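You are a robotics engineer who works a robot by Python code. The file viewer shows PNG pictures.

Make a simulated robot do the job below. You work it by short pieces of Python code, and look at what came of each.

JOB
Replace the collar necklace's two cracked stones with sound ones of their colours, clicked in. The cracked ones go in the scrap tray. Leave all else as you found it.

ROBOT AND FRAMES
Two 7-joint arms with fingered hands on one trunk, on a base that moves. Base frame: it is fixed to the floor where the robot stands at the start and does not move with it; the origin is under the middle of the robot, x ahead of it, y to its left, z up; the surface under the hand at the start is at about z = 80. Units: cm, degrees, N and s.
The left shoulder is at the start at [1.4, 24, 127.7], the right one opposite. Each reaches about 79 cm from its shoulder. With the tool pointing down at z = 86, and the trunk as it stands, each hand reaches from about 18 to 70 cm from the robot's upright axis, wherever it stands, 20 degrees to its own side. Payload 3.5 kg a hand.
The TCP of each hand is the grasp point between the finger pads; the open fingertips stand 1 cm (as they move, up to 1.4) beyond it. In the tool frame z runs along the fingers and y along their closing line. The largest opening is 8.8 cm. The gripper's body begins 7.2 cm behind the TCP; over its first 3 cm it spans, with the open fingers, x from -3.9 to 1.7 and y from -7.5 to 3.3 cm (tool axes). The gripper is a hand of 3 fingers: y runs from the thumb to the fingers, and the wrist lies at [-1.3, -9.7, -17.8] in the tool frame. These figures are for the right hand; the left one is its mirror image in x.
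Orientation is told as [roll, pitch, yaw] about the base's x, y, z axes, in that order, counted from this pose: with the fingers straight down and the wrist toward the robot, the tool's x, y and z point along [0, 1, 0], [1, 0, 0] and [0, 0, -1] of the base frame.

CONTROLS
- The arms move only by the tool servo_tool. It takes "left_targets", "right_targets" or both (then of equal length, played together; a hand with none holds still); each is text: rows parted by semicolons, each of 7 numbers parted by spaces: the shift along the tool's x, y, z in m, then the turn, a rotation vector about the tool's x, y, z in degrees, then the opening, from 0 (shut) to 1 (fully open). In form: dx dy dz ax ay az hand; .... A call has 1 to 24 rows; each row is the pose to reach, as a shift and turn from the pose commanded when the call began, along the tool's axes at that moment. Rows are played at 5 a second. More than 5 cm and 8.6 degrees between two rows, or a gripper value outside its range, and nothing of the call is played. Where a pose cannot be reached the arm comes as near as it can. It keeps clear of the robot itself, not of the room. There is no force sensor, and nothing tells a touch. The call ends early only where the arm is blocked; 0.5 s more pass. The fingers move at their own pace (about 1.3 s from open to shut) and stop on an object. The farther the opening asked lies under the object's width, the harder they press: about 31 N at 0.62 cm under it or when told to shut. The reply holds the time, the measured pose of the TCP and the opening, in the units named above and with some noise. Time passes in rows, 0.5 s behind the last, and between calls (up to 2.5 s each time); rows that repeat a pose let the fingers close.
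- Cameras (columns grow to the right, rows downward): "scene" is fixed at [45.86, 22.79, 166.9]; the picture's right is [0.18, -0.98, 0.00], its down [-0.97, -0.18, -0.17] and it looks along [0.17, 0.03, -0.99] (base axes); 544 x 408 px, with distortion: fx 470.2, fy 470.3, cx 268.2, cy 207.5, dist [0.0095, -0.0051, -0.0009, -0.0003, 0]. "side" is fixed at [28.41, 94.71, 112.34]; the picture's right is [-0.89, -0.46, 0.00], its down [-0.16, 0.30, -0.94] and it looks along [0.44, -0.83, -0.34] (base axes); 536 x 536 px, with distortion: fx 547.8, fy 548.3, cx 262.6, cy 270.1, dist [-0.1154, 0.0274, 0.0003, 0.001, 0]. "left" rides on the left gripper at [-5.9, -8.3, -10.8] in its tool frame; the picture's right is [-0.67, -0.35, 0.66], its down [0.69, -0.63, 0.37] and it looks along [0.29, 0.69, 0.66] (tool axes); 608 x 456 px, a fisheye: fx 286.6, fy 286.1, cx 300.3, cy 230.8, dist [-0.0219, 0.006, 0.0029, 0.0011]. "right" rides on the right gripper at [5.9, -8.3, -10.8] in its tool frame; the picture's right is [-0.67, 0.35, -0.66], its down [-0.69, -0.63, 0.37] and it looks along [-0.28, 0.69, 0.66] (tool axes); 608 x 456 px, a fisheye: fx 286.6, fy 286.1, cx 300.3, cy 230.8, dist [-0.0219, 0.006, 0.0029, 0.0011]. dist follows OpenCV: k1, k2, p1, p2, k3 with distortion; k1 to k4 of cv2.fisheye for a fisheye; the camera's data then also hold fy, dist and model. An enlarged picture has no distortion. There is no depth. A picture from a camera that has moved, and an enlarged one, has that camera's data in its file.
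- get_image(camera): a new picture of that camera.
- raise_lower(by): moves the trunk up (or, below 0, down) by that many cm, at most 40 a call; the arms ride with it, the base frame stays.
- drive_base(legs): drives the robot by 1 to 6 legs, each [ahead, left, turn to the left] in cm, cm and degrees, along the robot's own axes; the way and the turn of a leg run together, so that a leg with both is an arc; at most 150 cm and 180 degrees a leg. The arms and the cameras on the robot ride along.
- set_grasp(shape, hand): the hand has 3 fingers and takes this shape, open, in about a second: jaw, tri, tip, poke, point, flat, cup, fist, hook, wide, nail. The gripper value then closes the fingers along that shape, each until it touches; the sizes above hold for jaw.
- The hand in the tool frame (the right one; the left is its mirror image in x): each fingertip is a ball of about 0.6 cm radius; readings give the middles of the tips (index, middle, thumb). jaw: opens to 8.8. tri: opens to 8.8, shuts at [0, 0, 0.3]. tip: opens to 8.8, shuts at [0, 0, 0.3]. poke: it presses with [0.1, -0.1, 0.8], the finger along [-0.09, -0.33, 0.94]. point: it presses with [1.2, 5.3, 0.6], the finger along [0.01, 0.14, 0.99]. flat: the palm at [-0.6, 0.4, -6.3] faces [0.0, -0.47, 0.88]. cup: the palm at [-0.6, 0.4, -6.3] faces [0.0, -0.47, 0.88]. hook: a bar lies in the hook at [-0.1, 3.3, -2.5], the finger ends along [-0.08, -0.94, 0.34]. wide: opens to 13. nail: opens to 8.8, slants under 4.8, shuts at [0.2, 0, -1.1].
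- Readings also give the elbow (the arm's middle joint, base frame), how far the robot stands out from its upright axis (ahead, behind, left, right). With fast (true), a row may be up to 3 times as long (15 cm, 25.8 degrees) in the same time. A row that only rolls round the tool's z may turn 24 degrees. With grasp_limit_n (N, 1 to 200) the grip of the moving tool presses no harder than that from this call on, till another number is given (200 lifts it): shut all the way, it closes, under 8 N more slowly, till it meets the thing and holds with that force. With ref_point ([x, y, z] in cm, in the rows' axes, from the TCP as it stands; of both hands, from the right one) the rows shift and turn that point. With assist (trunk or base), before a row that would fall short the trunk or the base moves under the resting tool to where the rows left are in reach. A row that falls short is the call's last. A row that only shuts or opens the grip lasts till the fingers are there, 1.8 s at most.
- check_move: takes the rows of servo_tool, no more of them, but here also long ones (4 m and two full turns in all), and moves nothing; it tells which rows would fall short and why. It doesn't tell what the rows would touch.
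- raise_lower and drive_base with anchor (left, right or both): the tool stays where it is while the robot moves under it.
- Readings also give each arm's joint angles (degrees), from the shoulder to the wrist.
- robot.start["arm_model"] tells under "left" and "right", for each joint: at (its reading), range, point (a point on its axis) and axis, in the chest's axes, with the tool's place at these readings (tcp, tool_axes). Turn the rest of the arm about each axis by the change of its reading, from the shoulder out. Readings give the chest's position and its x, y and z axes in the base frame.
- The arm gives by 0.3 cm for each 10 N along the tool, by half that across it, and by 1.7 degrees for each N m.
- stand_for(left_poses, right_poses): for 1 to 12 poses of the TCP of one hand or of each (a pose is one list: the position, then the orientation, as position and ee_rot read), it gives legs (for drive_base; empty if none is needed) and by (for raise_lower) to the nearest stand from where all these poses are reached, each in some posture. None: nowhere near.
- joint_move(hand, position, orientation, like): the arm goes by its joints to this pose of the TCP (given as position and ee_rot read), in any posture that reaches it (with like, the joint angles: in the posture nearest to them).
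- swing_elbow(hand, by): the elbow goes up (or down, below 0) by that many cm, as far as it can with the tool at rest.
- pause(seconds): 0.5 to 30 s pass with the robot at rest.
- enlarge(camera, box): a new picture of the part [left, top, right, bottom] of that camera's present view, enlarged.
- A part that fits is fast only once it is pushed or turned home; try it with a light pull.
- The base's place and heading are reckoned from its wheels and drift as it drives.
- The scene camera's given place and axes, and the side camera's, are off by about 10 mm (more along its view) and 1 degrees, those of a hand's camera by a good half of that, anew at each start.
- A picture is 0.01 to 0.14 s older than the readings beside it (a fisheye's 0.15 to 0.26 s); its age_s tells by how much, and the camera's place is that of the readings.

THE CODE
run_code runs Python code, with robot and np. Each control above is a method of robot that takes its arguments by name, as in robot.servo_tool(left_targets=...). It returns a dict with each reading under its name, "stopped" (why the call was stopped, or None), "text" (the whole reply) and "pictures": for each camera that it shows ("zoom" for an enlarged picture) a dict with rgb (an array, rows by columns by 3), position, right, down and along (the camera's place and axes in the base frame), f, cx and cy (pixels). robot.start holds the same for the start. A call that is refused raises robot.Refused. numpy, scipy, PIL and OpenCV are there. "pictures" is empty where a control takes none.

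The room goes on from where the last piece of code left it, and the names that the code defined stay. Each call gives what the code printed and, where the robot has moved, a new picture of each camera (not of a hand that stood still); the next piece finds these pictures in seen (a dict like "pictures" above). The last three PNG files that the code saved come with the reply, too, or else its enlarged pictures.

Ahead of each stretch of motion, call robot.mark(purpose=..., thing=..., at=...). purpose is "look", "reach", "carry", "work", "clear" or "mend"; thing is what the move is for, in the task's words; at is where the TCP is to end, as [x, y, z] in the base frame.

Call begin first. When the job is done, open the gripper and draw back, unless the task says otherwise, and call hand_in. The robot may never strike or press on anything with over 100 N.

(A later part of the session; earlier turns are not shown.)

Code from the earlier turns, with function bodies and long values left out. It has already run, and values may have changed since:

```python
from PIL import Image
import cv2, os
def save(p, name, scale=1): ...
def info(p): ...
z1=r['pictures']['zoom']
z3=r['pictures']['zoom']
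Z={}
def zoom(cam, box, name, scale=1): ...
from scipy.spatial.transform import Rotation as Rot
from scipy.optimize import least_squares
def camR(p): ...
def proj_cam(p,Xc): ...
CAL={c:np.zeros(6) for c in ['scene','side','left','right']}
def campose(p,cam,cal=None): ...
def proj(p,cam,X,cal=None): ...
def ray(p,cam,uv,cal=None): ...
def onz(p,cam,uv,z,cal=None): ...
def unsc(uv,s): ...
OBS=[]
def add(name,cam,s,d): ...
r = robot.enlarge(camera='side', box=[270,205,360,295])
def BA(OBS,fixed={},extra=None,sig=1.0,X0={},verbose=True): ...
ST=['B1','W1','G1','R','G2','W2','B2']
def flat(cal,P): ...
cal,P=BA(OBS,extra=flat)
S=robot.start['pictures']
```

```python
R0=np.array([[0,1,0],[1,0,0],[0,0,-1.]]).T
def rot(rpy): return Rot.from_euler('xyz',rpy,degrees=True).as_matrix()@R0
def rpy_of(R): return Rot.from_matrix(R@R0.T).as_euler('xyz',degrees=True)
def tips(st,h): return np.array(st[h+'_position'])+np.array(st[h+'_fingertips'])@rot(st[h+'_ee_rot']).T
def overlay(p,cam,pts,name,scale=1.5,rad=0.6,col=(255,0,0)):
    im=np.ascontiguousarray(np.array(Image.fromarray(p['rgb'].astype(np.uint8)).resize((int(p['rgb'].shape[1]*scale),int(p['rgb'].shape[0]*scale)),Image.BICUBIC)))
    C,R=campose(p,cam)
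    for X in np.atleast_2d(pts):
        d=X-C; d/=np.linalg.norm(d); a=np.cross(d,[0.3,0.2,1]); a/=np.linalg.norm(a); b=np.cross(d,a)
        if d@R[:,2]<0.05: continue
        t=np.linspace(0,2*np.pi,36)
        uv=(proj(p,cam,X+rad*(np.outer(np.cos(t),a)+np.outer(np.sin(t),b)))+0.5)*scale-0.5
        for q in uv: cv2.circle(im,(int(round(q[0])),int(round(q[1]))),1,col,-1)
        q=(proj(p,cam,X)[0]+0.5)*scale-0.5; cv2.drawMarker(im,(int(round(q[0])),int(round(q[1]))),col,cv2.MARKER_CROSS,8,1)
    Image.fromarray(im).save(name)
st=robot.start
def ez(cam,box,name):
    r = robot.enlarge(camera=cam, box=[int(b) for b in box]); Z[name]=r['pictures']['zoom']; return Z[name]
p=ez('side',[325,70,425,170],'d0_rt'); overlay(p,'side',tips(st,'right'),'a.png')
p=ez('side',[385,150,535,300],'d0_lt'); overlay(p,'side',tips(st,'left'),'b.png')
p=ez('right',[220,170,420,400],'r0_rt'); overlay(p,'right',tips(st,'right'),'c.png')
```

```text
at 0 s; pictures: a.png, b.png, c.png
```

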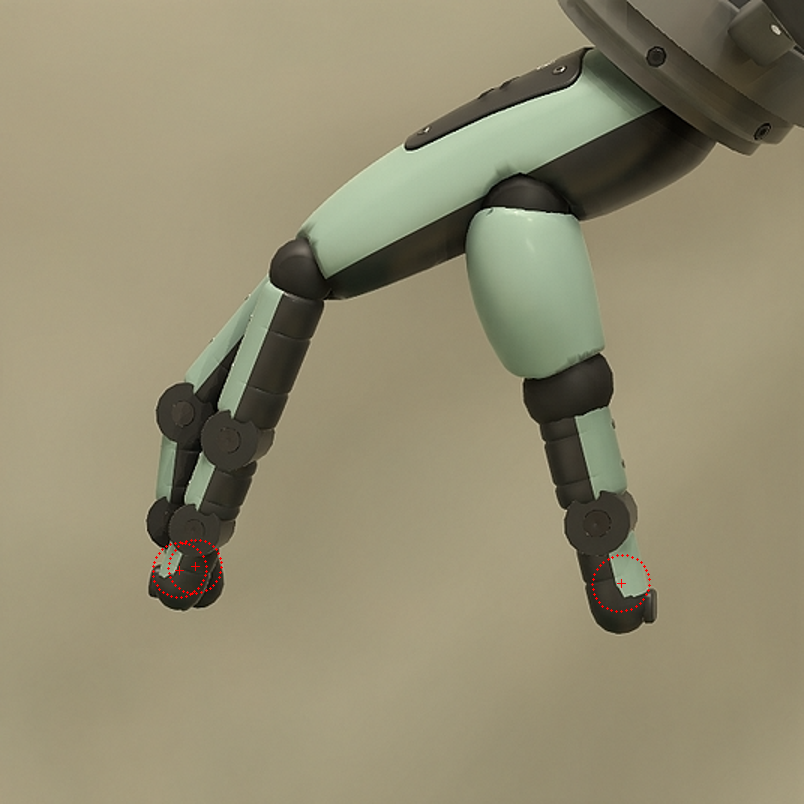

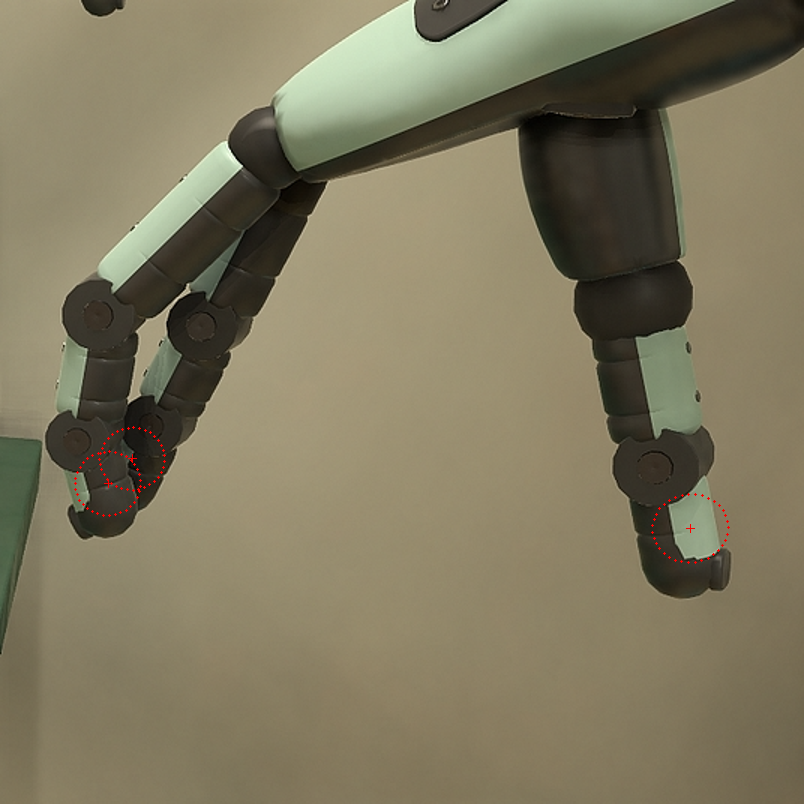

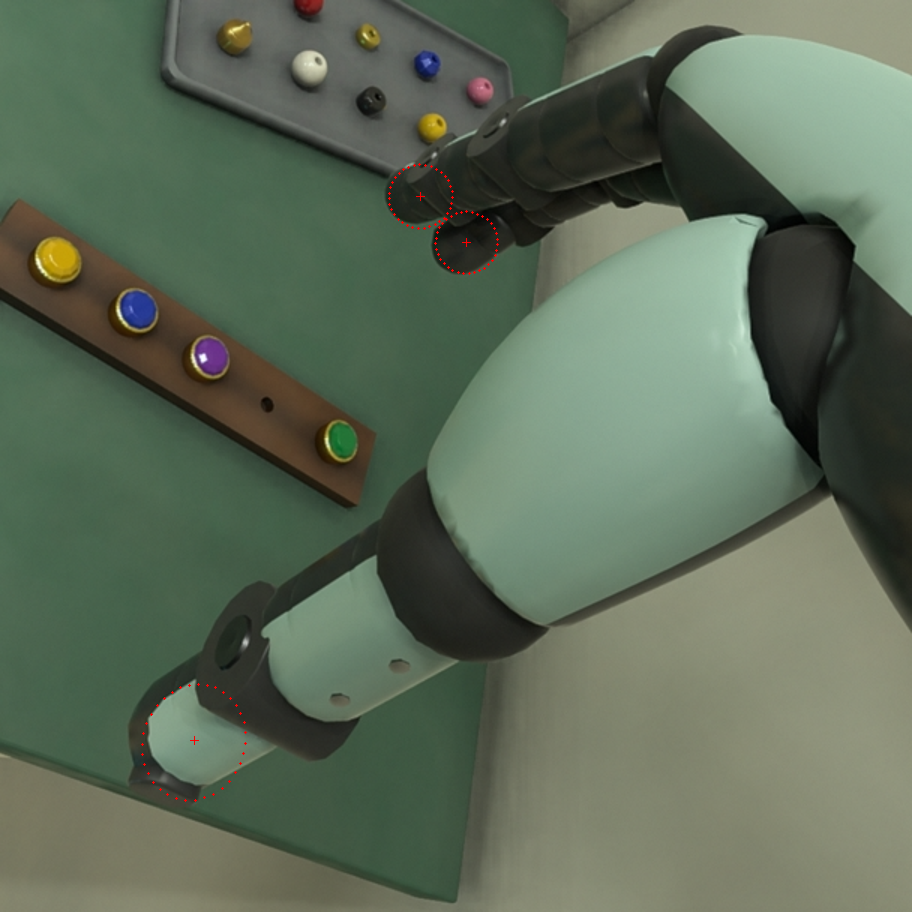

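```python
AM=robot.start['arm_model']
def fk(h,q):
    m=AM[h]; pts=np.array(m['point'],float); ax=np.array(m['axis'],float); ax/=np.linalg.norm(ax,axis=1)[:,None]
    R=np.eye(3); t=np.zeros(3); J=[]
    for i in range(7):
        J.append(R@pts[i]+t)
        Ri=Rot.from_rotvec(ax[i]*np.radians(q[i]-m['at'][i])).as_matrix()
        t=R@(pts[i]-Ri@pts[i])+t; R=R@Ri
    return R@np.array(m['tcp'])+t, R@np.array(m['tool_axes']).T, np.array(J)
def ik(h,p,R,chp,chR,q0,w=0.01):
    pc=chR.T@(np.array(p)-chp); Rc=chR.T@R; rg=np.array(AM[h]['range'])
    def f(q):
        a,b,_=fk(h,q); return np.r_[a-pc,Rot.from_matrix(b@Rc.T).as_rotvec()*30,(q-q0)*w*0.1]
    s=least_squares(f,np.clip(q0,rg[:,0]+3.1,rg[:,1]-3.1),bounds=(rg[:,0]+3,rg[:,1]-3))
    return s.x,np.linalg.norm(s.fun[:6]),fk(h,s.x)[2]@chR.T+chp
def chest(bx,by,hd,dz):
    Rz=Rot.from_euler('z',hd,degrees=True).as_matrix()
    return Rz@np.array([-1.8,0,127.68+dz])+[bx,by,0], Rz@np.array(st['chest axes']).T
def hold_pose(pt,rpy): return np.array(pt)-rot(rpy)@np.array([1.2,5.3,0.6]), rpy
LP=[(P['B1']-[0,0,0.3],[0,0,-30]),([53.5,49.4,85],[0,0,-10]),(P['G2']-[0,0,0.3],[0,0,15])]
RP=[hold_pose(P['W1'],[0,-10,55]),hold_pose(P['W2'],[0,-10,90]),(P['sB'],[0,0,5]),(P['B1'],[0,0,0]),(P['sG'],[0,0,15]),(P['G2'],[0,0,25])]
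for b in [(12,22,10,-10),(12,22,10,0),(14,24,10,-5),(10,20,10,-15)]:
    print(b); cp,cR=chest(*b)
    for h,L in(('left',LP),('right',RP)):
        q=np.array(AM[h]['at'])
        for p,o in L:
            q,e,J=ik(h,p,rot(o),cp,cR,q); print('  ',h,np.round(p,1),o,q.round(0),round(e,2),J[3].round(0))
print(robot.stand_for(left_poses=[[*map(float,p),*o] for p,o in LP],right_poses=[[*map(float,p),*o] for p,o in RP]))
print(onz(S['scene'],'scene',(320,367),30),onz(S['scene'],'scene',(320,367),10))
```

```text
(12, 22, 10, -10)
   left [58.3 36.9 81.2] [0, 0, -30] [ 27.  15. -26.  94.  53. -85.  21.] 0.0 [25. 54. 92.]
   left [53.5 49.4 85. ] [0, 0, -10] [ 16.  24. -12. 112.  56. -97.  36.] 0.0 [19. 59. 92.]
   left [56.2 27.5 81.2] [0, 0, 15] [  24.   -8.  -35.   92.   13. -105.   78.] 0.0 [24. 41. 91.]
   right [54.4 29.9 81.2] [0, -10, 55] [  49.   36.  -70.  101. -161.   50. -155.] 1.88 [ 44.  -9. 102.]
   right [59.1 20.1 81.2] [0, -10, 90] [  85.   45. -121.   86. -160.  -22. -111.] 0.0 [ 49.  -8. 118.]
   right [68.   0.4 81.8] [0, 0, 5] [  85.   62. -121.   97. -159.   38.  -85.] 0.0 [ 46. -16. 121.]
   right [58.3 36.9 81.5] [0, 0, 0] [  92.    6. -111.   74. -144.   74.  -83.] 0.0 [ 47.  13. 116.]
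   right [ 69.9 -10.2  81.8] [0, 0, 15] [  83.   70. -128.   85. -151.    8.  -92.] 0.0 [ 43. -20. 122.]
   right [56.2 27.5 81.5] [0, 0, 25] [ 103.   20. -130.  102. -161.   50.  -63.] 0.03 [ 49.   7. 123.]
(12, 22, 10, 0)
   left [58.3 36.9 81.2] [0, 0, -30] [ 24.  12. -28.  78.  45. -64.   6.] 0.0 [ 23.  52. 101.]
   left [53.5 49.4 85. ] [0, 0, -10] [ 10.  19. -14.  99.  43. -76.  21.] 0.0 [ 16.  56. 100.]
   left [56.2 27.5 81.2] [0, 0, 15] [ 18. -12. -30.  75.  -6. -79.  69.] 0.0 [ 21.  39. 100.]
   right [54.4 29.9 81.2] [0, -10, 55] [  35.   25.  -63.   83. -161.   38. -169.] 1.81 [ 38.  -7. 105.]
   right [59.1 20.1 81.2] [0, -10, 90] [  69.   36. -116.   67. -161.  -27. -115.] 0.0 [ 48.  -6. 119.]
   right [68.   0.4 81.8] [0, 0, 5] [  51.   55.  -85.   80. -161.   41. -112.] 0.72 [ 43. -17. 117.]
   right [58.3 36.9 81.5] [0, 0, 0] [  71.   -1. -103.   54. -161.   72.  -92.] 0.0 [ 44.  12. 115.]
   right [ 69.9 -10.2  81.8] [0, 0, 15] [  61.   61. -110.   68. -159.    6.  -91.] 0.0 [ 43. -19. 122.]
   right [56.2 27.5 81.5] [0, 0, 25] [  94.    4. -143.   83. -161.   41.  -49.] 1.35 [ 47.  12. 126.]
(14, 24, 10, -5)
   left [58.3 36.9 81.2] [0, 0, -30] [ 22.  13. -29.  92.  46. -77.  17.] 0.0 [24. 54. 96.]
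   left [53.5 49.4 85. ] [0, 0, -10] [  9.  20. -15. 111.  46. -89.  31.] 0.0 [17. 58. 95.]
   left [56.2 27.5 81.2] [0, 0, 15] [ 17. -12. -36.  86.   1. -93.  75.] 0.0 [22. 41. 95.]
   right [54.4 29.9 81.2] [0, -10, 55] [  35.   33.  -61.   98. -161.   46. -169.] 2.64 [ 41.  -9. 102.]
   right [59.1 20.1 81.2] [0, -10, 90] [  76.   46. -118.   85. -159.  -21. -119.] 0.0 [ 50.  -8. 119.]
   right [68.   0.4 81.8] [0, 0, 5] [  49.   65.  -78.   94. -161.   48. -117.] 0.61 [ 42. -20. 115.]
   right [58.3 36.9 81.5] [0, 0, 0] [  79.    8. -105.   75. -161.   81.  -86.] 0.0 [ 49.  12. 115.]
   right [ 69.9 -10.2  81.8] [0, 0, 15] [  68.   71. -115.   81. -161.    9.  -91.] 0.0 [ 44. -20. 122.]
   right [56.2 27.5 81.5] [0, 0, 25] [ 101.   13. -137.   98. -161.   48.  -55.] 2.1 [ 50.  12. 126.]
(10, 20, 10, -15)
   left [58.3 36.9 81.2] [0, 0, -30] [ 33.  18. -23.  95.  61. -92.  24.] 0.0 [26. 53. 90.]
   left [53.5 49.4 85. ] [0, 0, -10] [  23.   29.  -10.  111.   65. -104.   41.] 0.0 [20. 59. 89.]
   left [56.2 27.5 81.2] [0, 0, 15] [  31.   -4.  -32.   95.   25. -115.   82.] 0.0 [25. 42. 88.]
   right [54.4 29.9 81.2] [0, -10, 55] [  65.   37.  -79.  103. -161.   51. -141.] 0.39 [ 46.  -9. 104.]
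   right [59.1 20.1 81.2] [0, -10, 90] [  92.   45. -122.   86. -161.  -25. -101.] 0.0 [ 48.  -9. 117.]
   right [68.   0.4 81.8] [0, 0, 5] [ 100.   58. -134.   97. -148.   33.  -82.] 0.0 [ 45. -15. 121.]
   right [58.3 36.9 81.5] [0, 0, 0] [ 104.    3. -117.   71. -126.   66.  -85.] 0.0 [ 44.  13. 117.]
   right [ 69.9 -10.2  81.8] [0, 0, 15] [  98.   66. -141.   86. -135.    5.  -97.] 0.0 [ 43. -19. 121.]
   right [56.2 27.5 81.5] [0, 0, 25] [ 106.   24. -124.  101. -149.   49.  -76.] 0.0 [ 47.   3. 121.]
{'stopped': None, 'text': 'legs: [[22.5, 22.5, 0.0]]\nby: -10.0', 'legs': [[22.5, 22.5, 0.0]], 'by': -10.0, 'pictures': {}}
[28.22  5.22 30.  ] [25.6   2.48 10.  ]
at 0 s; pictures: scene, side
```

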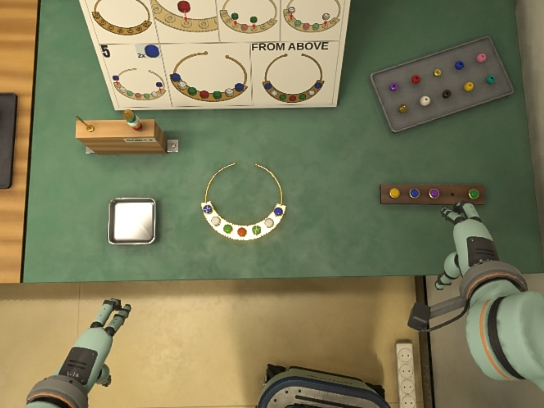

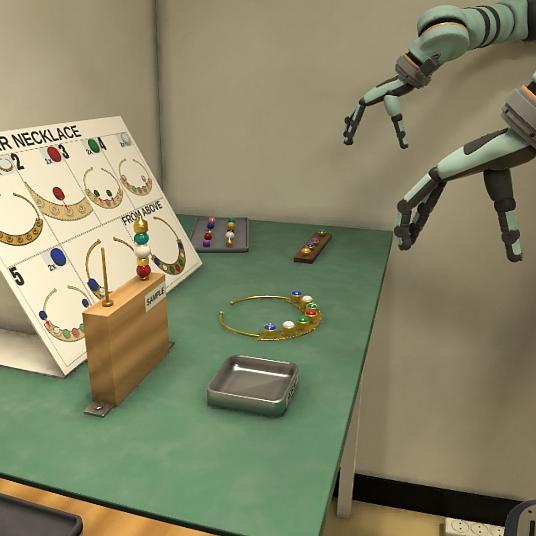

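```python
rng=np.random.default_rng(0)
def allik(h,p,o,b,n=14):
    cp,cR=chest(*b); rg=np.array(AM[h]['range']); out=[]
    for i in range(n):
        q0=np.array([30,20,0,90,0,0,0])+rng.uniform(-1,1,7)*[30,20,60,20,150,120,150]
        q,e,J=ik(h,p,rot(o),cp,cR,q0,w=0.002)
        if e<0.05: out.append((q,J[3]))
    return sorted(out,key=lambda a:a[1][2])
b=(14,22,5,-10)
for p,o in RP:
    print(np.round(p,1),o)
    for q,e in allik('right',p,o,b,16): print('    ',q.round(0),e.round(0))
```

```text
[54.4 29.9 81.2] [0, -10, 55]
     [  7. -20. -15. 101.  33. -85. -12.] [22. 10. 90.]
     [  7. -20. -15. 101.  33. -85. -12.] [22. 10. 90.]
     [  7. -20. -15. 101.  33. -85. -12.] [22. 10. 90.]
     [ 33.  21. -53. 102.  42. -65.  36.] [37. -7. 94.]
     [ 34.  22. -55. 102.  42. -64.  38.] [37. -8. 95.]
     [ 49.  30. -72. 103.  39. -55.  56.] [ 43.  -9. 101.]
     [ 54.  32. -78. 103.  37. -52.  62.] [ 44.  -9. 103.]
     [ 101.   17. -132.  102.  161.   41.  -54.] [ 50.   5. 122.]
[59.1 20.1 81.2] [0, -10, 90]
     [  26.   -4.    3.   85.   82. -116.  -32.] [33.  2. 91.]
     [  26.    3.   -5.   85.   86. -109.  -31.] [33. -1. 91.]
     [  26.    5.   -7.   85. -161.  106.   82.] [34. -2. 91.]
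     [  26.    6.   -8.   85.   87. -105.  -30.] [34. -2. 92.]
     [ 28.  13. -16.  85.  91. -97. -30.] [35. -5. 92.]
     [ 30. -20.  24.  85. 154. 131.  47.] [32. 10. 93.]
     [  30.  -20.   24.   85.   70. -131.  -38.] [32. 10. 93.]
     [  31.   21.  -26.   85. -135.   86.   99.] [37. -8. 94.]
     [  34.   27.  -34.   85. -125.   77.  105.] [ 38. -11.  96.]
     [ 48.  40. -61.  86. -98.  53. 114.] [ 42. -14. 103.]
     [  81.   42. -113.   86.  -14.   21.   77.] [ 49. -10. 116.]
     [  87.   40. -121.   86. -159.  -22. -111.] [ 49.  -8. 118.]
     [  92.   36. -131.   86. -135.  -26. -128.] [ 50.  -6. 120.]
[68.   0.4 81.8] [0, 0, 5]
     [ 23.  -3.  16.  96. 151.  93. 142.] [31.  1. 90.]
     [ 21.  22.  -8.  96.  42. -89.  42.] [ 32. -11.  92.]
     [ 30. -18.  36.  96.  15. -91.  -1.] [32.  8. 93.]
     [ 32. -19.  39.  96.  14. -90.  -4.] [33.  9. 93.]
     [ 32. -20.  40.  96. 140.  90. 122.] [33. 10. 93.]
     [ 32. -20.  40.  96.  13. -90.  -5.] [33. 10. 93.]
     [ 25.  37. -24.  96.  48. -82.  56.] [ 34. -17.  96.]
     [ 25.  37. -24.  96.  48. -81.  56.] [ 34. -17.  96.]
     [ 25.  38. -25.  96.  48. -81.  56.] [ 34. -17.  97.]
     [ 27.  40. -28.  96.  49. -80.  58.] [ 35. -18.  97.]
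     [ 33.  49. -41.  96.  51. -73.  67.] [ 37. -20. 102.]
     [ 44.  57. -59.  97.  52. -64.  77.] [ 39. -22. 107.]
     [  85.   58. -119.   97. -158.   40.  -89.] [ 46. -17. 120.]
[58.3 36.9 81.5] [0, 0, 0]
     [ 33. -20. -34.  71.   5. -99.  83.] [32. 13. 95.]
     [ 33. -20. -34.  71.   5. -99.  83.] [32. 13. 95.]
     [ 33. -20. -34.  71.   5. -99.  83.] [32. 13. 95.]
     [ 33. -20. -34.  71.   5. -99.  83.] [32. 13. 95.]
     [ 33. -20. -34.  71.   5. -99.  83.] [32. 13. 95.]
     [ 33. -20. -34.  71.   5. -99.  83.] [32. 13. 95.]
     [ 33. -20. -34.  71.   5. -99.  83.] [32. 13. 95.]
     [ 33. -20. -34.  71.   5. -99.  83.] [32. 13. 95.]
     [ 33. -20. -34.  71.   5. -99.  83.] [32. 13. 95.]
     [  36.  -17.  -38.   71.  128.  101. -156.] [33. 12. 95.]
     [  37.  -15.  -40.   72.   14. -102.   90.] [34. 11. 95.]
     [  58.   -0.  -68.   72.   47. -103.  117.] [ 43.   7. 101.]
     [ 69.   3. -81.  73.  58. -97. 126.] [ 46.   8. 106.]
[ 69.9 -10.2  81.8] [0, 0, 15]
     [ 32.   2.  40.  85. 159.  98. 110.] [36. -2. 93.]
     [ 32.   1.  41.  85.  38. -98. -12.] [36. -1. 93.]
     [ 33.   1.  42.  85.  38. -98. -12.] [36. -1. 93.]
     [ 22.  26.   9.  84.  57. -85.  10.] [ 33. -13.  94.]
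     [ 21.  28.   6.  84.  58. -83.  12.] [ 33. -14.  94.]
     [ 38.  -4.  53.  85.  31. -99. -20.] [38.  2. 94.]
     [ 21.  35.  -1.  84.  61. -78.  16.] [ 33. -17.  95.]
     [ 43.  -7.  60.  86.  26. -99. -26.] [39.  4. 95.]
     [ 43.  -7.  61.  86. 145.  98.  94.] [39.  4. 96.]
     [ 22.  43. -12.  84.  65. -71.  21.] [ 33. -20.  98.]
     [ 27.  55. -29.  85.  69. -59.  28.] [ 34. -23. 103.]
     [ 30.  59. -36.  85.  70. -54.  30.] [ 35. -24. 105.]
     [ 30.  60. -37.  85.  70. -53.  31.] [ 35. -24. 105.]
     [ 33.  62. -43.  85.  70. -49.  32.] [ 35. -25. 106.]
     [  92.   60. -141.   85.  161.    8.  -36.] [ 45. -18. 123.]
[56.2 27.5 81.5] [0, 0, 25]
     [ 17.  -8. -29. 100.  20. -95.  43.] [27.  5. 90.]
     [ 10. -20. -20.  99. 136.  91. 153.] [24. 10. 90.]
     [ 10. -20. -20. 100.  10. -91.  27.] [24. 10. 90.]
     [ 10. -20. -20. 100.  10. -91.  27.] [24. 10. 90.]
     [ 10. -20. -20. 100.  10. -91.  27.] [24. 10. 90.]
     [ 10. -20. -20. 100.  10. -91.  27.] [24. 10. 90.]
     [ 10. -20. -20. 100.  10. -91.  27.] [24. 10. 90.]
     [ 10. -20. -20. 100.  10. -91.  27.] [24. 10. 90.]
     [ 10. -20. -20. 100.  10. -91.  27.] [24. 10. 90.]
     [ 10. -20. -20. 100.  10. -91.  27.] [24. 10. 90.]
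     [ 10. -20. -20. 100.  10. -91.  27.] [24. 10. 90.]
     [  31.   12.  -47.  101.  158.   96. -169.] [36. -3. 93.]
     [ 64.  28. -84. 102.  49. -80. 103.] [ 47.  -6. 106.]
     [  98.   19. -122.  101. -161.   55.  -75.] [ 50.   4. 121.]
     [ 111.    8. -137.  101. -161.   43.  -48.] [ 47.  11. 126.]
at 0 s; pictures: none, as the robot has not moved
```

```python
def ik_el(h,p,o,b,q0,ez_):
    cp,cR=chest(*b); pc=cR.T@(np.array(p)-cp); Rc=cR.T@rot(o); rg=np.array(AM[h]['range'])
    def f(q):
        a,bb,J=fk(h,q); return np.r_[a-pc,Rot.from_matrix(bb@Rc.T).as_rotvec()*30,0.02*((cR@J[3]+cp)[2]-ez_),(q-q0)*0.0003]
    s=least_squares(f,q0,bounds=(rg[:,0]+3,rg[:,1]-3)); return s.x,np.linalg.norm(s.fun[:6]),(fk(h,s.x)[2]@cR.T+cp)
for b in [(17,22,0,0),(16,23,0,0)]:
    print(b)
    for h,L in(('left',LP),('right',RP)):
        for p,o in L:
            q,e,J=ik_el(h,p,o,b,np.array([30,20,-50,90,40,-70,40.]),107); print('  ',h,np.round(p,1),o,q.round(0),round(e,2),J[3].round(0))
b=(0,0.36,0,0)
qT,e,J=ik_el('right',[35,-3,95],[0,-10,55],b,np.array([30,20,-50,90,40,-70,40.]),107); print(qT,e,J[3])
q0=np.array(AM['right']['at']); cp,cR=chest(*b)
for t in np.linspace(0,1,11):
    a,R,J=fk('right',q0+(qT-q0)*t); print((cR@a+cp).round(0),(cR@J[3]+cp).round(0),(cR@(a+R@[5.9,-8.3,-10.8])+cp).round(0))
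```

```text
(17, 22, 0, 0)
   left [58.3 36.9 81.2] [0, 0, -30] [ 25.  43. -56. 100.  38. -53.  47.] 0.0 [ 32.  64. 107.]
   left [53.5 49.4 85. ] [0, 0, -10] [ -1.  49. -28. 116.  38. -63.  51.] 0.0 [ 20.  68. 107.]
   left [56.2 27.5 81.2] [0, 0, 15] [  43.   25.  -80.   95.   39. -102.  134.] 0.0 [ 41.  53. 107.]
   right [54.4 29.9 81.2] [0, -10, 55] [ 45.  20. -82.  87.  23. -40.  56.] 0.0 [ 41.  -7. 107.]
   right [59.1 20.1 81.2] [0, -10, 90] [ 40.  25. -59.  69. 107. -53. -54.] 0.0 [ 40. -10. 107.]
   right [68.   0.4 81.8] [0, 0, 5] [ 30.  38. -47.  83.  37. -58.  61.] 0.0 [ 36. -17. 107.]
   right [58.3 36.9 81.5] [0, 0, 0] [ 46. -13. -68.  53.  24. -84. 106.] 0.0 [ 38.  10. 107.]
   right [ 69.9 -10.2  81.8] [0, 0, 15] [ 25.  40. -29.  71.  60. -49.  13.] 0.0 [ 34. -19. 107.]
   right [56.2 27.5 81.5] [0, 0, 25] [ 46.  16. -80.  86.  31. -72.  89.] 0.0 [ 42.  -5. 107.]
(16, 23, 0, 0)
   left [58.3 36.9 81.2] [0, 0, -30] [ 27.  42. -57.  98.  38. -53.  48.] 0.0 [ 33.  64. 107.]
   left [53.5 49.4 85. ] [0, 0, -10] [  2.  49. -31. 115.  37. -64.  54.] 0.0 [ 21.  69. 107.]
   left [56.2 27.5 81.2] [0, 0, 15] [  44.   22.  -79.   92.   39. -101.  133.] 0.0 [ 40.  53. 107.]
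   right [54.4 29.9 81.2] [0, -10, 55] [ 44.  22. -80.  86.  25. -38.  52.] 0.0 [ 40.  -7. 107.]
   right [59.1 20.1 81.2] [0, -10, 90] [ 40.  25. -56.  67. 109. -56. -56.] 0.0 [ 39.  -9. 107.]
   right [68.   0.4 81.8] [0, 0, 5] [ 30.  37. -45.  80.  38. -57.  57.] 0.0 [ 35. -16. 107.]
   right [58.3 36.9 81.5] [0, 0, 0] [ 47. -11. -68.  53.  24. -83. 105.] 0.0 [ 38.  10. 107.]
   right [ 69.9 -10.2  81.8] [0, 0, 15] [ 27.  38. -27.  67.  62. -49.   8.] 0.0 [ 33. -18. 107.]
   right [56.2 27.5 81.5] [0, 0, 25] [ 45.  17. -78.  86.  31. -70.  86.] 0.0 [ 41.  -5. 107.]
[ 28.31  40.05 -52.18 124.47  50.69 -66.35  36.6 ] 8.954576223342788e-06 [ 17.44 -40.18 106.99]
[ 56.   1. 103.] [ 34. -25. 126.] [ 48.   7. 113.]
[ 49.   7. 100.] [ 33. -27. 123.] [ 45.   8. 115.]
[ 43.  12. 102.] [ 33. -29. 121.] [ 45.   8. 116.]
[ 41.  15. 107.] [ 31. -30. 118.] [ 46.   5. 117.]
[ 41.  15. 112.] [ 30. -32. 116.] [ 47.   2. 116.]
[ 43.  13. 114.] [ 28. -33. 114.] [ 47.  -1. 112.]
[ 47.  10. 114.] [ 27. -35. 112.] [ 45.  -4. 108.]
[ 48.   6. 110.] [ 25. -36. 111.] [ 40.  -6. 104.]
[ 47.   2. 104.] [ 22. -38. 109.] [ 35.  -7. 102.]
[42. -1. 99.] [ 20. -39. 108.] [ 29.  -7. 102.]
[35. -3. 95.] [ 17. -40. 107.] [ 24.  -8. 104.]
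at 0 s; pictures: none, as the robot has not moved
```

```python
robot.mark(purpose='reach', thing='collar necklace', at=[52,65,98])
r=robot.drive_base(legs=[[17,22,0]]); print(r['text'])
r=robot.set_grasp(shape='tri',hand='left'); 
r=robot.set_grasp(shape='point',hand='right'); print(r['text']); st=r
```

```text
t: 2.5
left_position: [51.9, 65.42, 97.84]
left_ee_rot: [-0.1, 0.2, -0.1]
left_width: 8.77
left_shape: jaw
left_fingertips: [[-0.48, 4.89, 0.19], [0.94, 4.99, 0.34], [0.04, -4.98, 0.08]]
left_joint angles: [-15.5, 53.6, 14.8, 122.2, 72.1, -80.0, 37.2]
left_elbow: [14.08, 70.72, 110.69]
right_position: [72.74, 23.29, 102.45]
right_ee_rot: [0.0, 0.1, -0.2]
right_width: 8.77
right_shape: jaw
right_fingertips: [[0.52, 4.93, 0.18], [-0.84, 5.03, 0.23], [-0.06, -4.97, 0.08]]
right_joint angles: [83.2, 25.1, -81.1, 79.0, -154.9, 82.9, -123.5]
right_elbow: [50.76, -3.67, 125.94]
trunk travel left (down, up): [-35.1, 10.3]
robot x, y, heading: [16.39, 21.92, -0.2]
stands out: [62.4, 26.5, 56.1, 31.9]
chest position: [14.97, 22.27, 127.64]
chest axes: [[0.9995, -0.0028, -0.0322], [0.0028, 1.0, -0.0023], [0.0322, 0.0022, 0.9995]]
t: 5.0
left_position: [51.83, 65.2, 97.85]
left_ee_rot: [0.0, 0.2, -0.1]
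left_width: 8.64
left_shape: tri
left_fingertips: [[-0.71, 4.91, 0.21], [0.73, 4.99, 0.36], [0.04, -4.98, 0.08]]
left_joint angles: [-15.4, 53.6, 14.7, 122.1, 72.1, -79.9, 37.1]
left_elbow: [14.0, 70.94, 110.82]
right_position: [72.7, 23.11, 102.4]
right_ee_rot: [0.0, 0.1, -0.2]
right_width: 0.0
right_shape: point
right_fingertips: [[1.25, 5.82, -0.3], [-0.89, -0.68, -4.31], [1.5, 2.83, -2.29]]
right_joint angles: [83.2, 25.0, -81.1, 78.8, -154.9, 82.9, -123.6]
right_elbow: [50.6, -3.84, 125.74]
trunk travel left (down, up): [-35.1, 10.3]
robot x, y, heading: [16.38, 21.91, -0.2]
stands out: [62.5, 26.5, 56.0, 32.0]
chest position: [14.8, 22.28, 127.69]
chest axes: [[0.9995, -0.0028, -0.0316], [0.0028, 1.0, -0.0015], [0.0316, 0.0014, 0.9995]]
at 5 s; pictures: scene, right, left, side
```

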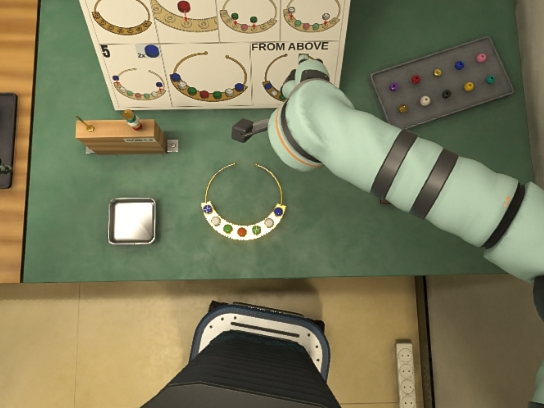

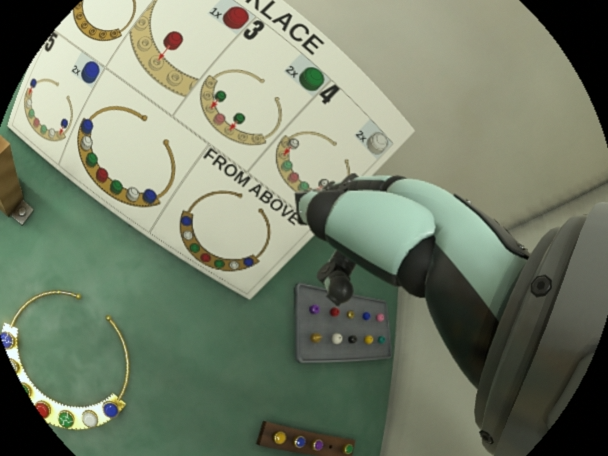

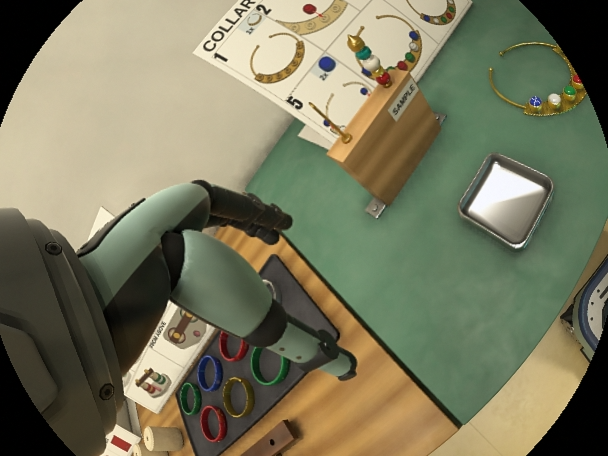

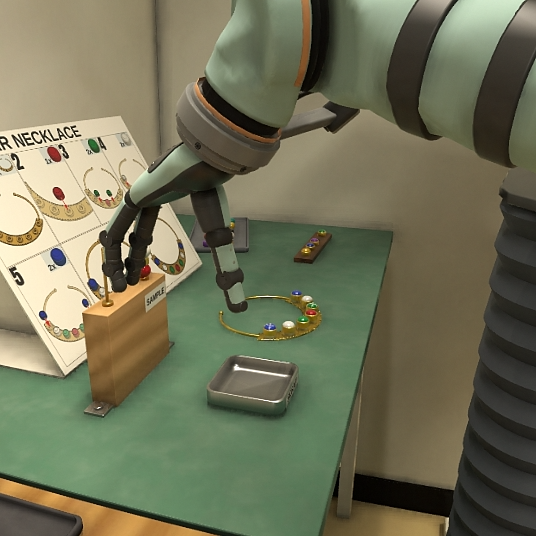

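```python
STS={}
def zoom(cam, box, name, scale=1.5, show=True):
    r = robot.enlarge(camera=cam, box=[int(b) for b in box])
    p = r['pictures']['zoom']; Z[name]=p; STS[name]=r
    if show: save(p, name+'.png', scale)
    return p
zoom('left',[455,35,600,255],'l1_neck')
zoom('right',[30,370,140,440],'r1_neck')
zoom('right',[250,405,360,456],'r1_rack')
print(STS['r1_rack'].keys())
print(STS['r1_rack']['text'])
for k in ['l1_neck','r1_neck','r1_rack']: print(info(Z[k]))
```

```text
dict_keys(['stopped', 'text', '4.19 times; it has an f, cx and cy of its own', 'pictures'])
4.19 times; it has an f, cx and cy of its own
{'position': array([ 43.55,  59.53, 108.76]), 'right': array([-0.35, -0.67, -0.65]), 'down': array([-0.63,  0.69, -0.37]), 'along': array([ 0.69,  0.28, -0.66]), 'f': 265.6, 'cx': 38.1, 'cy': 569.5, 'age_s': 0.204}
{'position': array([ 64.5 ,  29.03, 113.28]), 'right': array([ 0.35, -0.67,  0.66]), 'down': array([-0.63, -0.68, -0.36]), 'along': array([ 0.69, -0.29, -0.66]), 'f': 396.0, 'cx': 849.2, 'cy': -241.6, 'age_s': 0.189}
{'position': array([ 64.5 ,  29.03, 113.28]), 'right': array([ 0.35, -0.67,  0.66]), 'down': array([-0.63, -0.68, -0.36]), 'along': array([ 0.69, -0.29, -0.66]), 'f': 1199.7, 'cx': 276.9, 'cy': -743.7, 'age_s': 0.189}
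at 5 s; pictures: l1_neck.png, r1_neck.png, r1_rack.png
```

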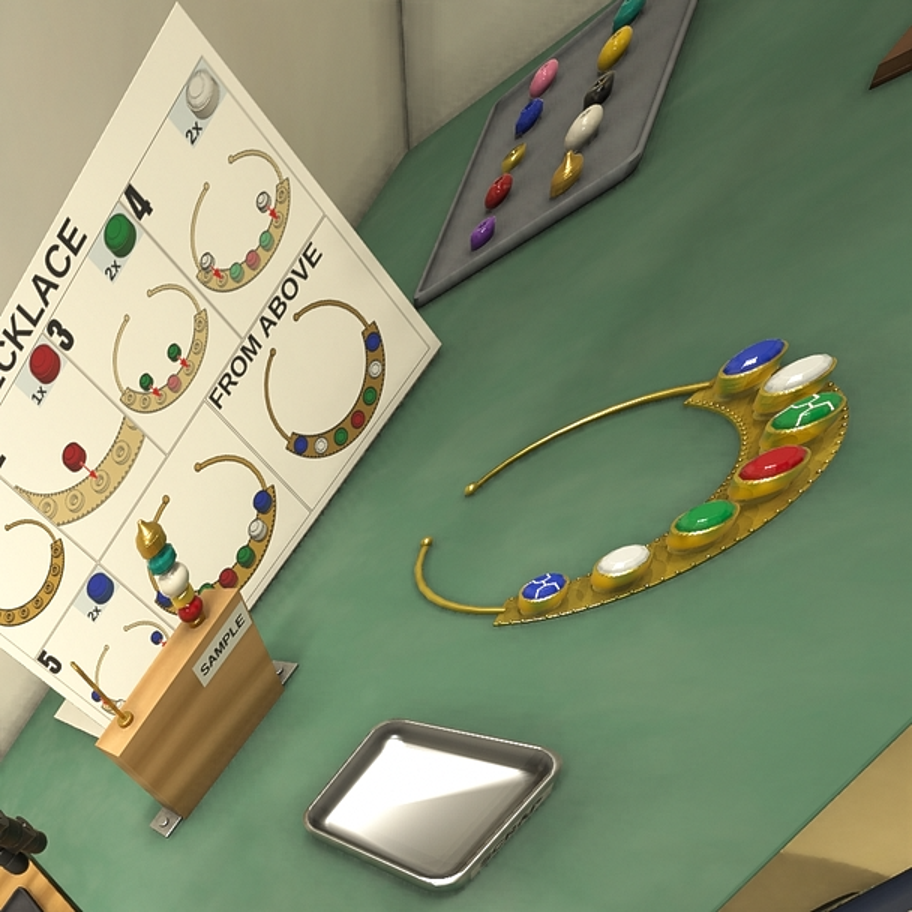

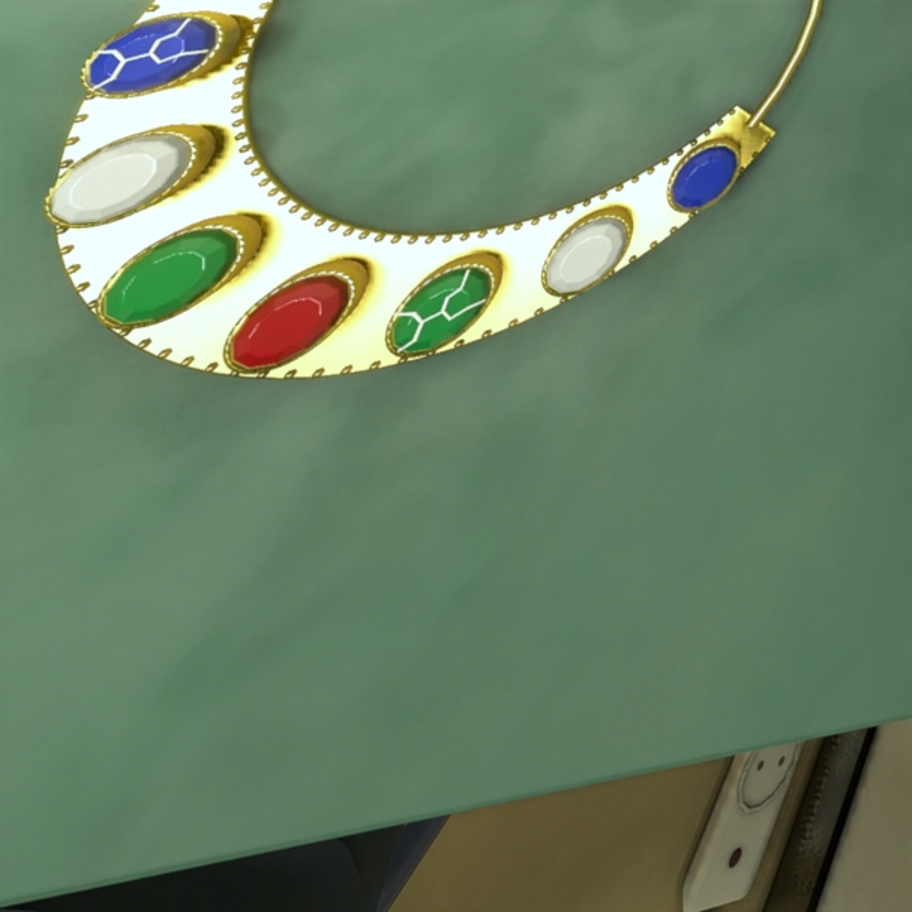

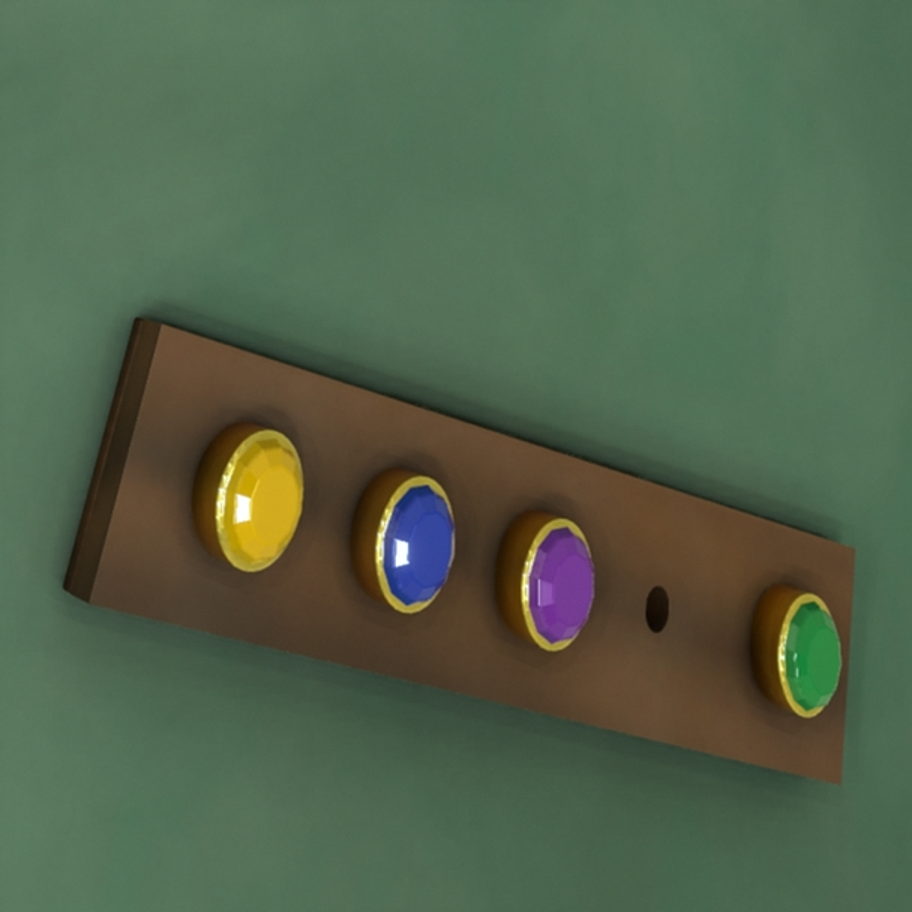

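```python
add('l1_neck','left',1.5,dict(B1=(545,585),W1=(626,557),G1=(708,515),R=(777,460),G2=(812,407),W2=(804,370),B2=(757,354),bL=(427,541),bR=(469,490)))
add('r1_neck','right',1.5,dict(B1=(141,59),W1=(114,181),G1=(164,281),R=(284,326),G2=(436,314),W2=(584,259),B2=(704,179),cRi=(738,106),cRo=(776,132)))
add('r1_rack','right',1.5,dict(sY=(273,504),sB=(431,548),sP=(572,589),sG=(822,659),hole=(657,609),k1=(162,323),k2=(90,602),k3=(855,549),k4=(842,784)))
b=(16.6,22,0,0)
ballR=np.array([1.25,5.82,-0.3])
oR=[0,-5,55]
pT=np.array([54.5,31,90])-rot(oR)@ballR
qT,e,J=ik_el('right',pT,oR,b,np.array([30,20,-50,90,40,-70,40.]),106); print(pT,qT,e,J[3])
q0=np.array(st['right_joint angles']); cp,cR=chest(*b)
for t in np.linspace(0,1,11):
    a,R,J=fk('right',q0+(qT-q0)*t); print((cR@a+cp).round(0),(cR@J[3]+cp).round(0),(cR@(a+R@[5.9,-8.3,-10.8])+cp).round(0))
robot.mark(purpose='reach', thing='collar necklace (to hold it down)', at=[float(v) for v in pT])
r=robot.joint_move(hand='right',position=[float(v) for v in pT],orientation=oR,like=[float(v) for v in qT]); print(r['text']); st=r
```

```text
[52.21 25.56 89.19] [ 36.86  27.36 -64.7  108.07  43.69 -65.19  43.62] 5.890698529603753e-06 [ 38.08 -11.71 105.98]
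[ 73.  23. 103.] [ 50.  -4. 126.] [ 64.  29. 113.]
[ 66.  29. 100.] [ 50.  -5. 123.] [ 62.  30. 114.]
[ 61.  34. 101.] [ 49.  -6. 121.] [ 62.  30. 115.]
[ 58.  38. 104.] [ 49.  -7. 119.] [ 63.  29. 115.]
[ 58.  39. 108.] [ 48.  -7. 117.] [ 64.  27. 113.]
[ 60.  39. 110.] [ 46.  -8. 115.] [ 64.  24. 109.]
[ 63.  36. 109.] [ 45.  -9. 113.] [ 62.  22. 105.]
[ 64.  33. 105.] [ 44. -10. 111.] [ 57.  21. 101.]
[63. 30. 99.] [ 42. -10. 109.] [52. 21. 98.]
[59. 28. 94.] [ 40. -11. 107.] [46. 21. 98.]
[52. 26. 89.] [ 38. -12. 106.] [42. 21. 99.]
t: 9.2
left_position: [51.82, 65.19, 97.85]
left_ee_rot: [0.0, 0.2, -0.1]
left_width: 8.64
left_shape: tri
left_fingertips: [[-0.71, 4.91, 0.21], [0.73, 4.99, 0.36], [0.04, -4.98, 0.08]]
left_joint angles: [-15.3, 53.6, 14.7, 121.9, 72.1, -79.9, 37.0]
left_elbow: [14.2, 70.89, 110.59]
right_position: [52.24, 25.57, 89.31]
right_ee_rot: [0.1, -5.1, 55.0]
right_width: 8.03
right_shape: point
right_fingertips: [[1.09, 5.22, -0.04], [-0.8, -0.58, -4.74], [1.53, 2.66, -2.34]]
right_joint angles: [35.5, 27.8, -63.3, 109.2, 44.1, -65.8, 42.4]
right_elbow: [37.31, -11.81, 105.71]
trunk travel left (down, up): [-35.1, 10.3]
robot x, y, heading: [16.38, 21.91, -0.2]
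stands out: [41.4, 26.5, 55.9, 40.0]
chest position: [14.87, 22.25, 127.75]
chest axes: [[0.9995, -0.0028, -0.031], [0.0028, 1.0, -0.0011], [0.031, 0.001, 0.9995]]
at 9 s; pictures: scene, right, side
```

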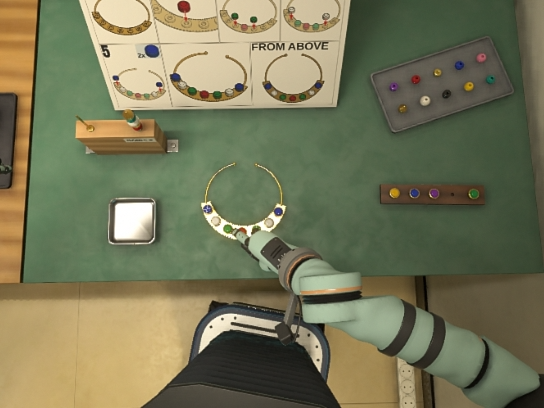

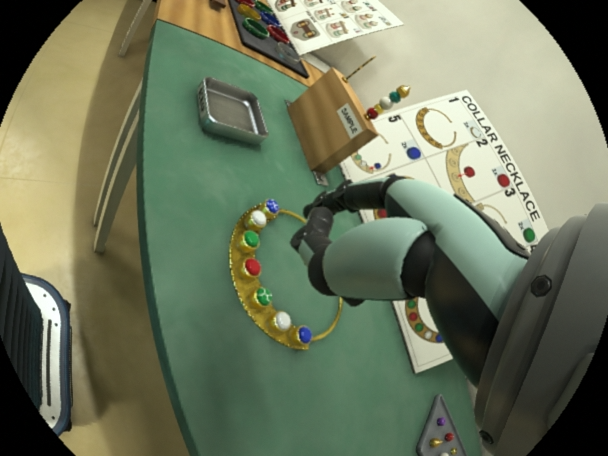

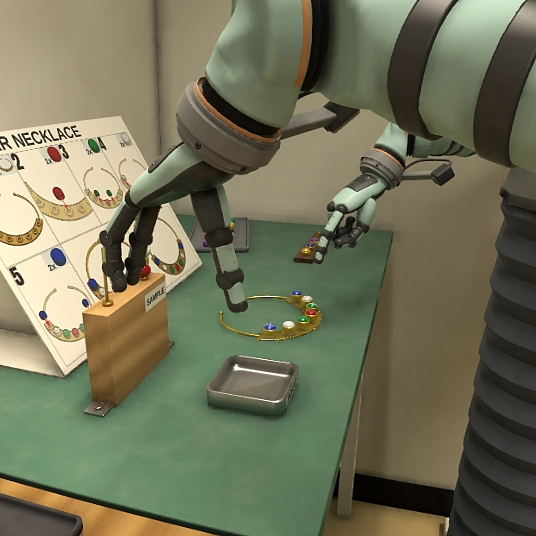

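```python
zoom('right',[190,185,365,360],'r2_neck')
p=zoom('side',[290,190,380,280],'d2_rt',show=False); overlay(p,'side',tips(st,'right'),'a.png',scale=2)
p=zoom('side',[90,215,260,325],'d2_lt',show=False); overlay(p,'side',tips(st,'left'),'b.png',scale=2)
st2=st
```

```text
at 9 s; pictures: r2_neck.png, a.png, b.png
```

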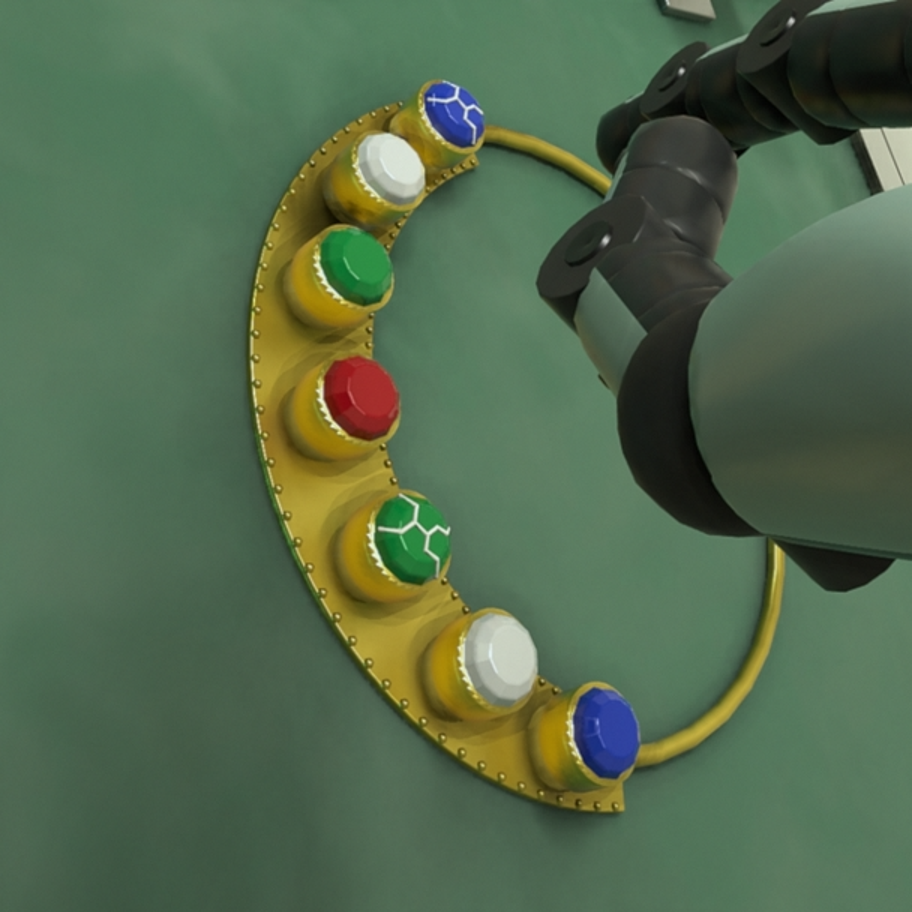

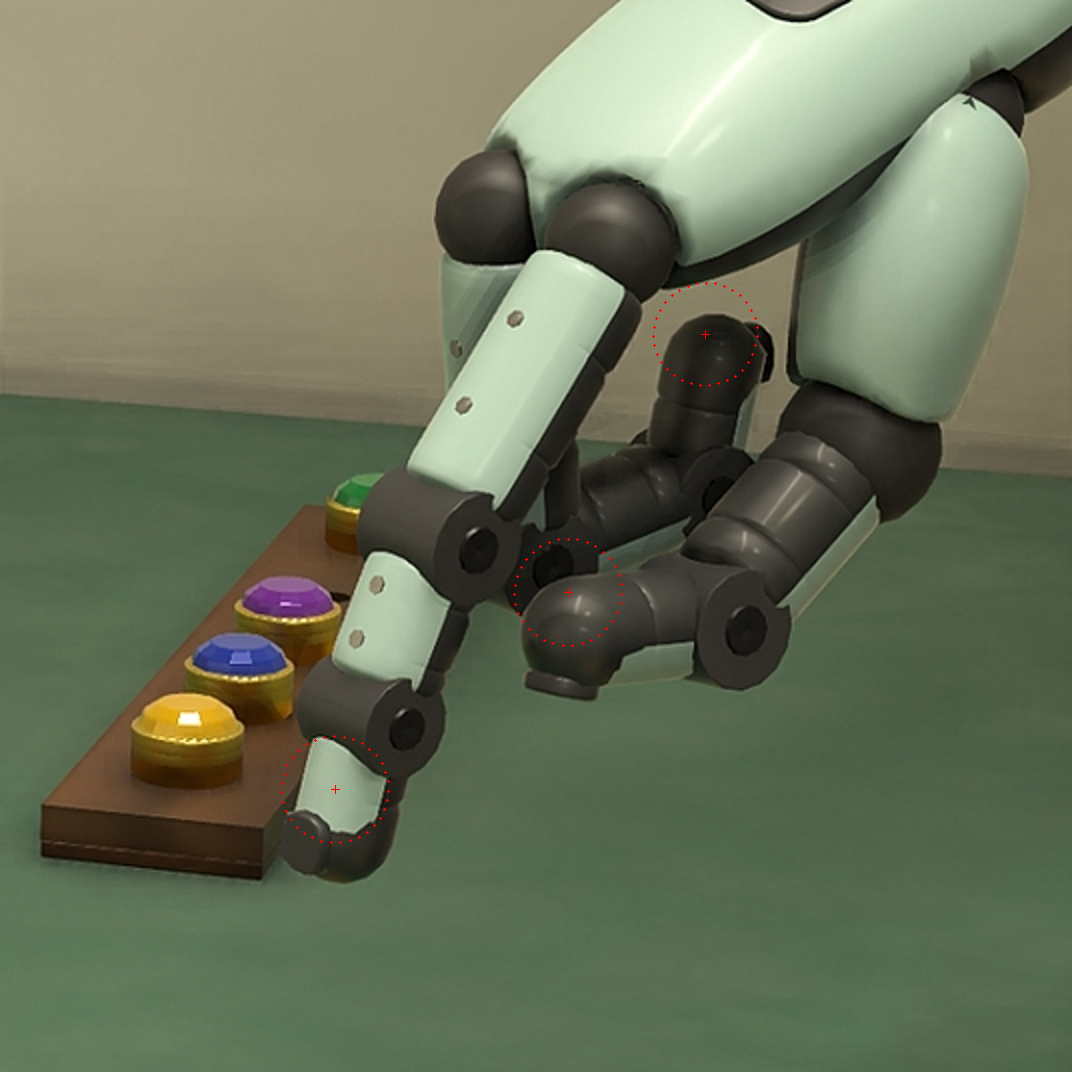

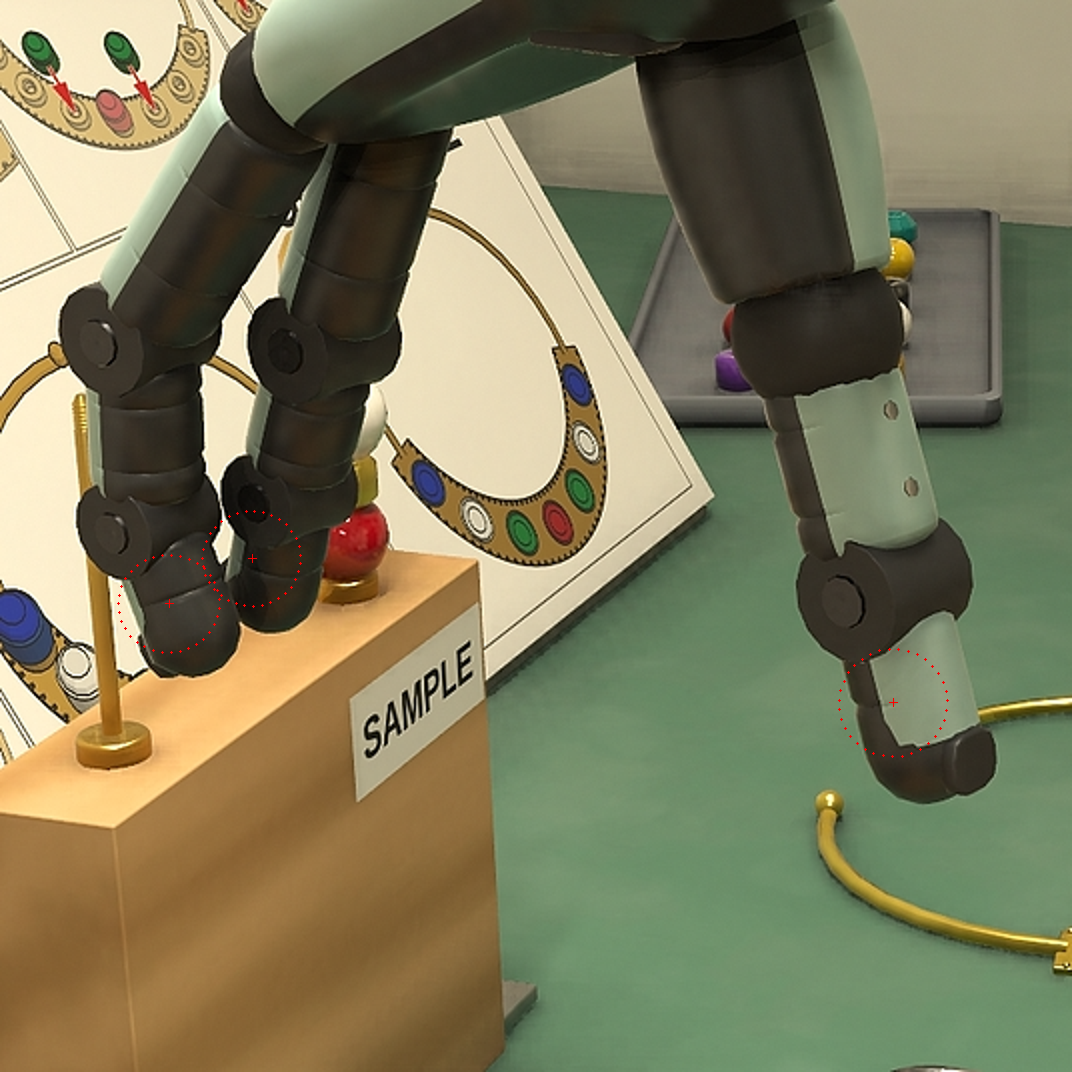

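```python
p=zoom('scene',[205,200,296,268],'s2_rt',show=False); overlay(p,'scene',tips(st,'right'),'a.png',scale=2)
p=zoom('left',[230,190,400,400],'l2_lt',show=False); overlay(p,'left',tips(st,'left'),'b.png',scale=1.5)
```

```text
at 9 s; pictures: a.png, b.png
```

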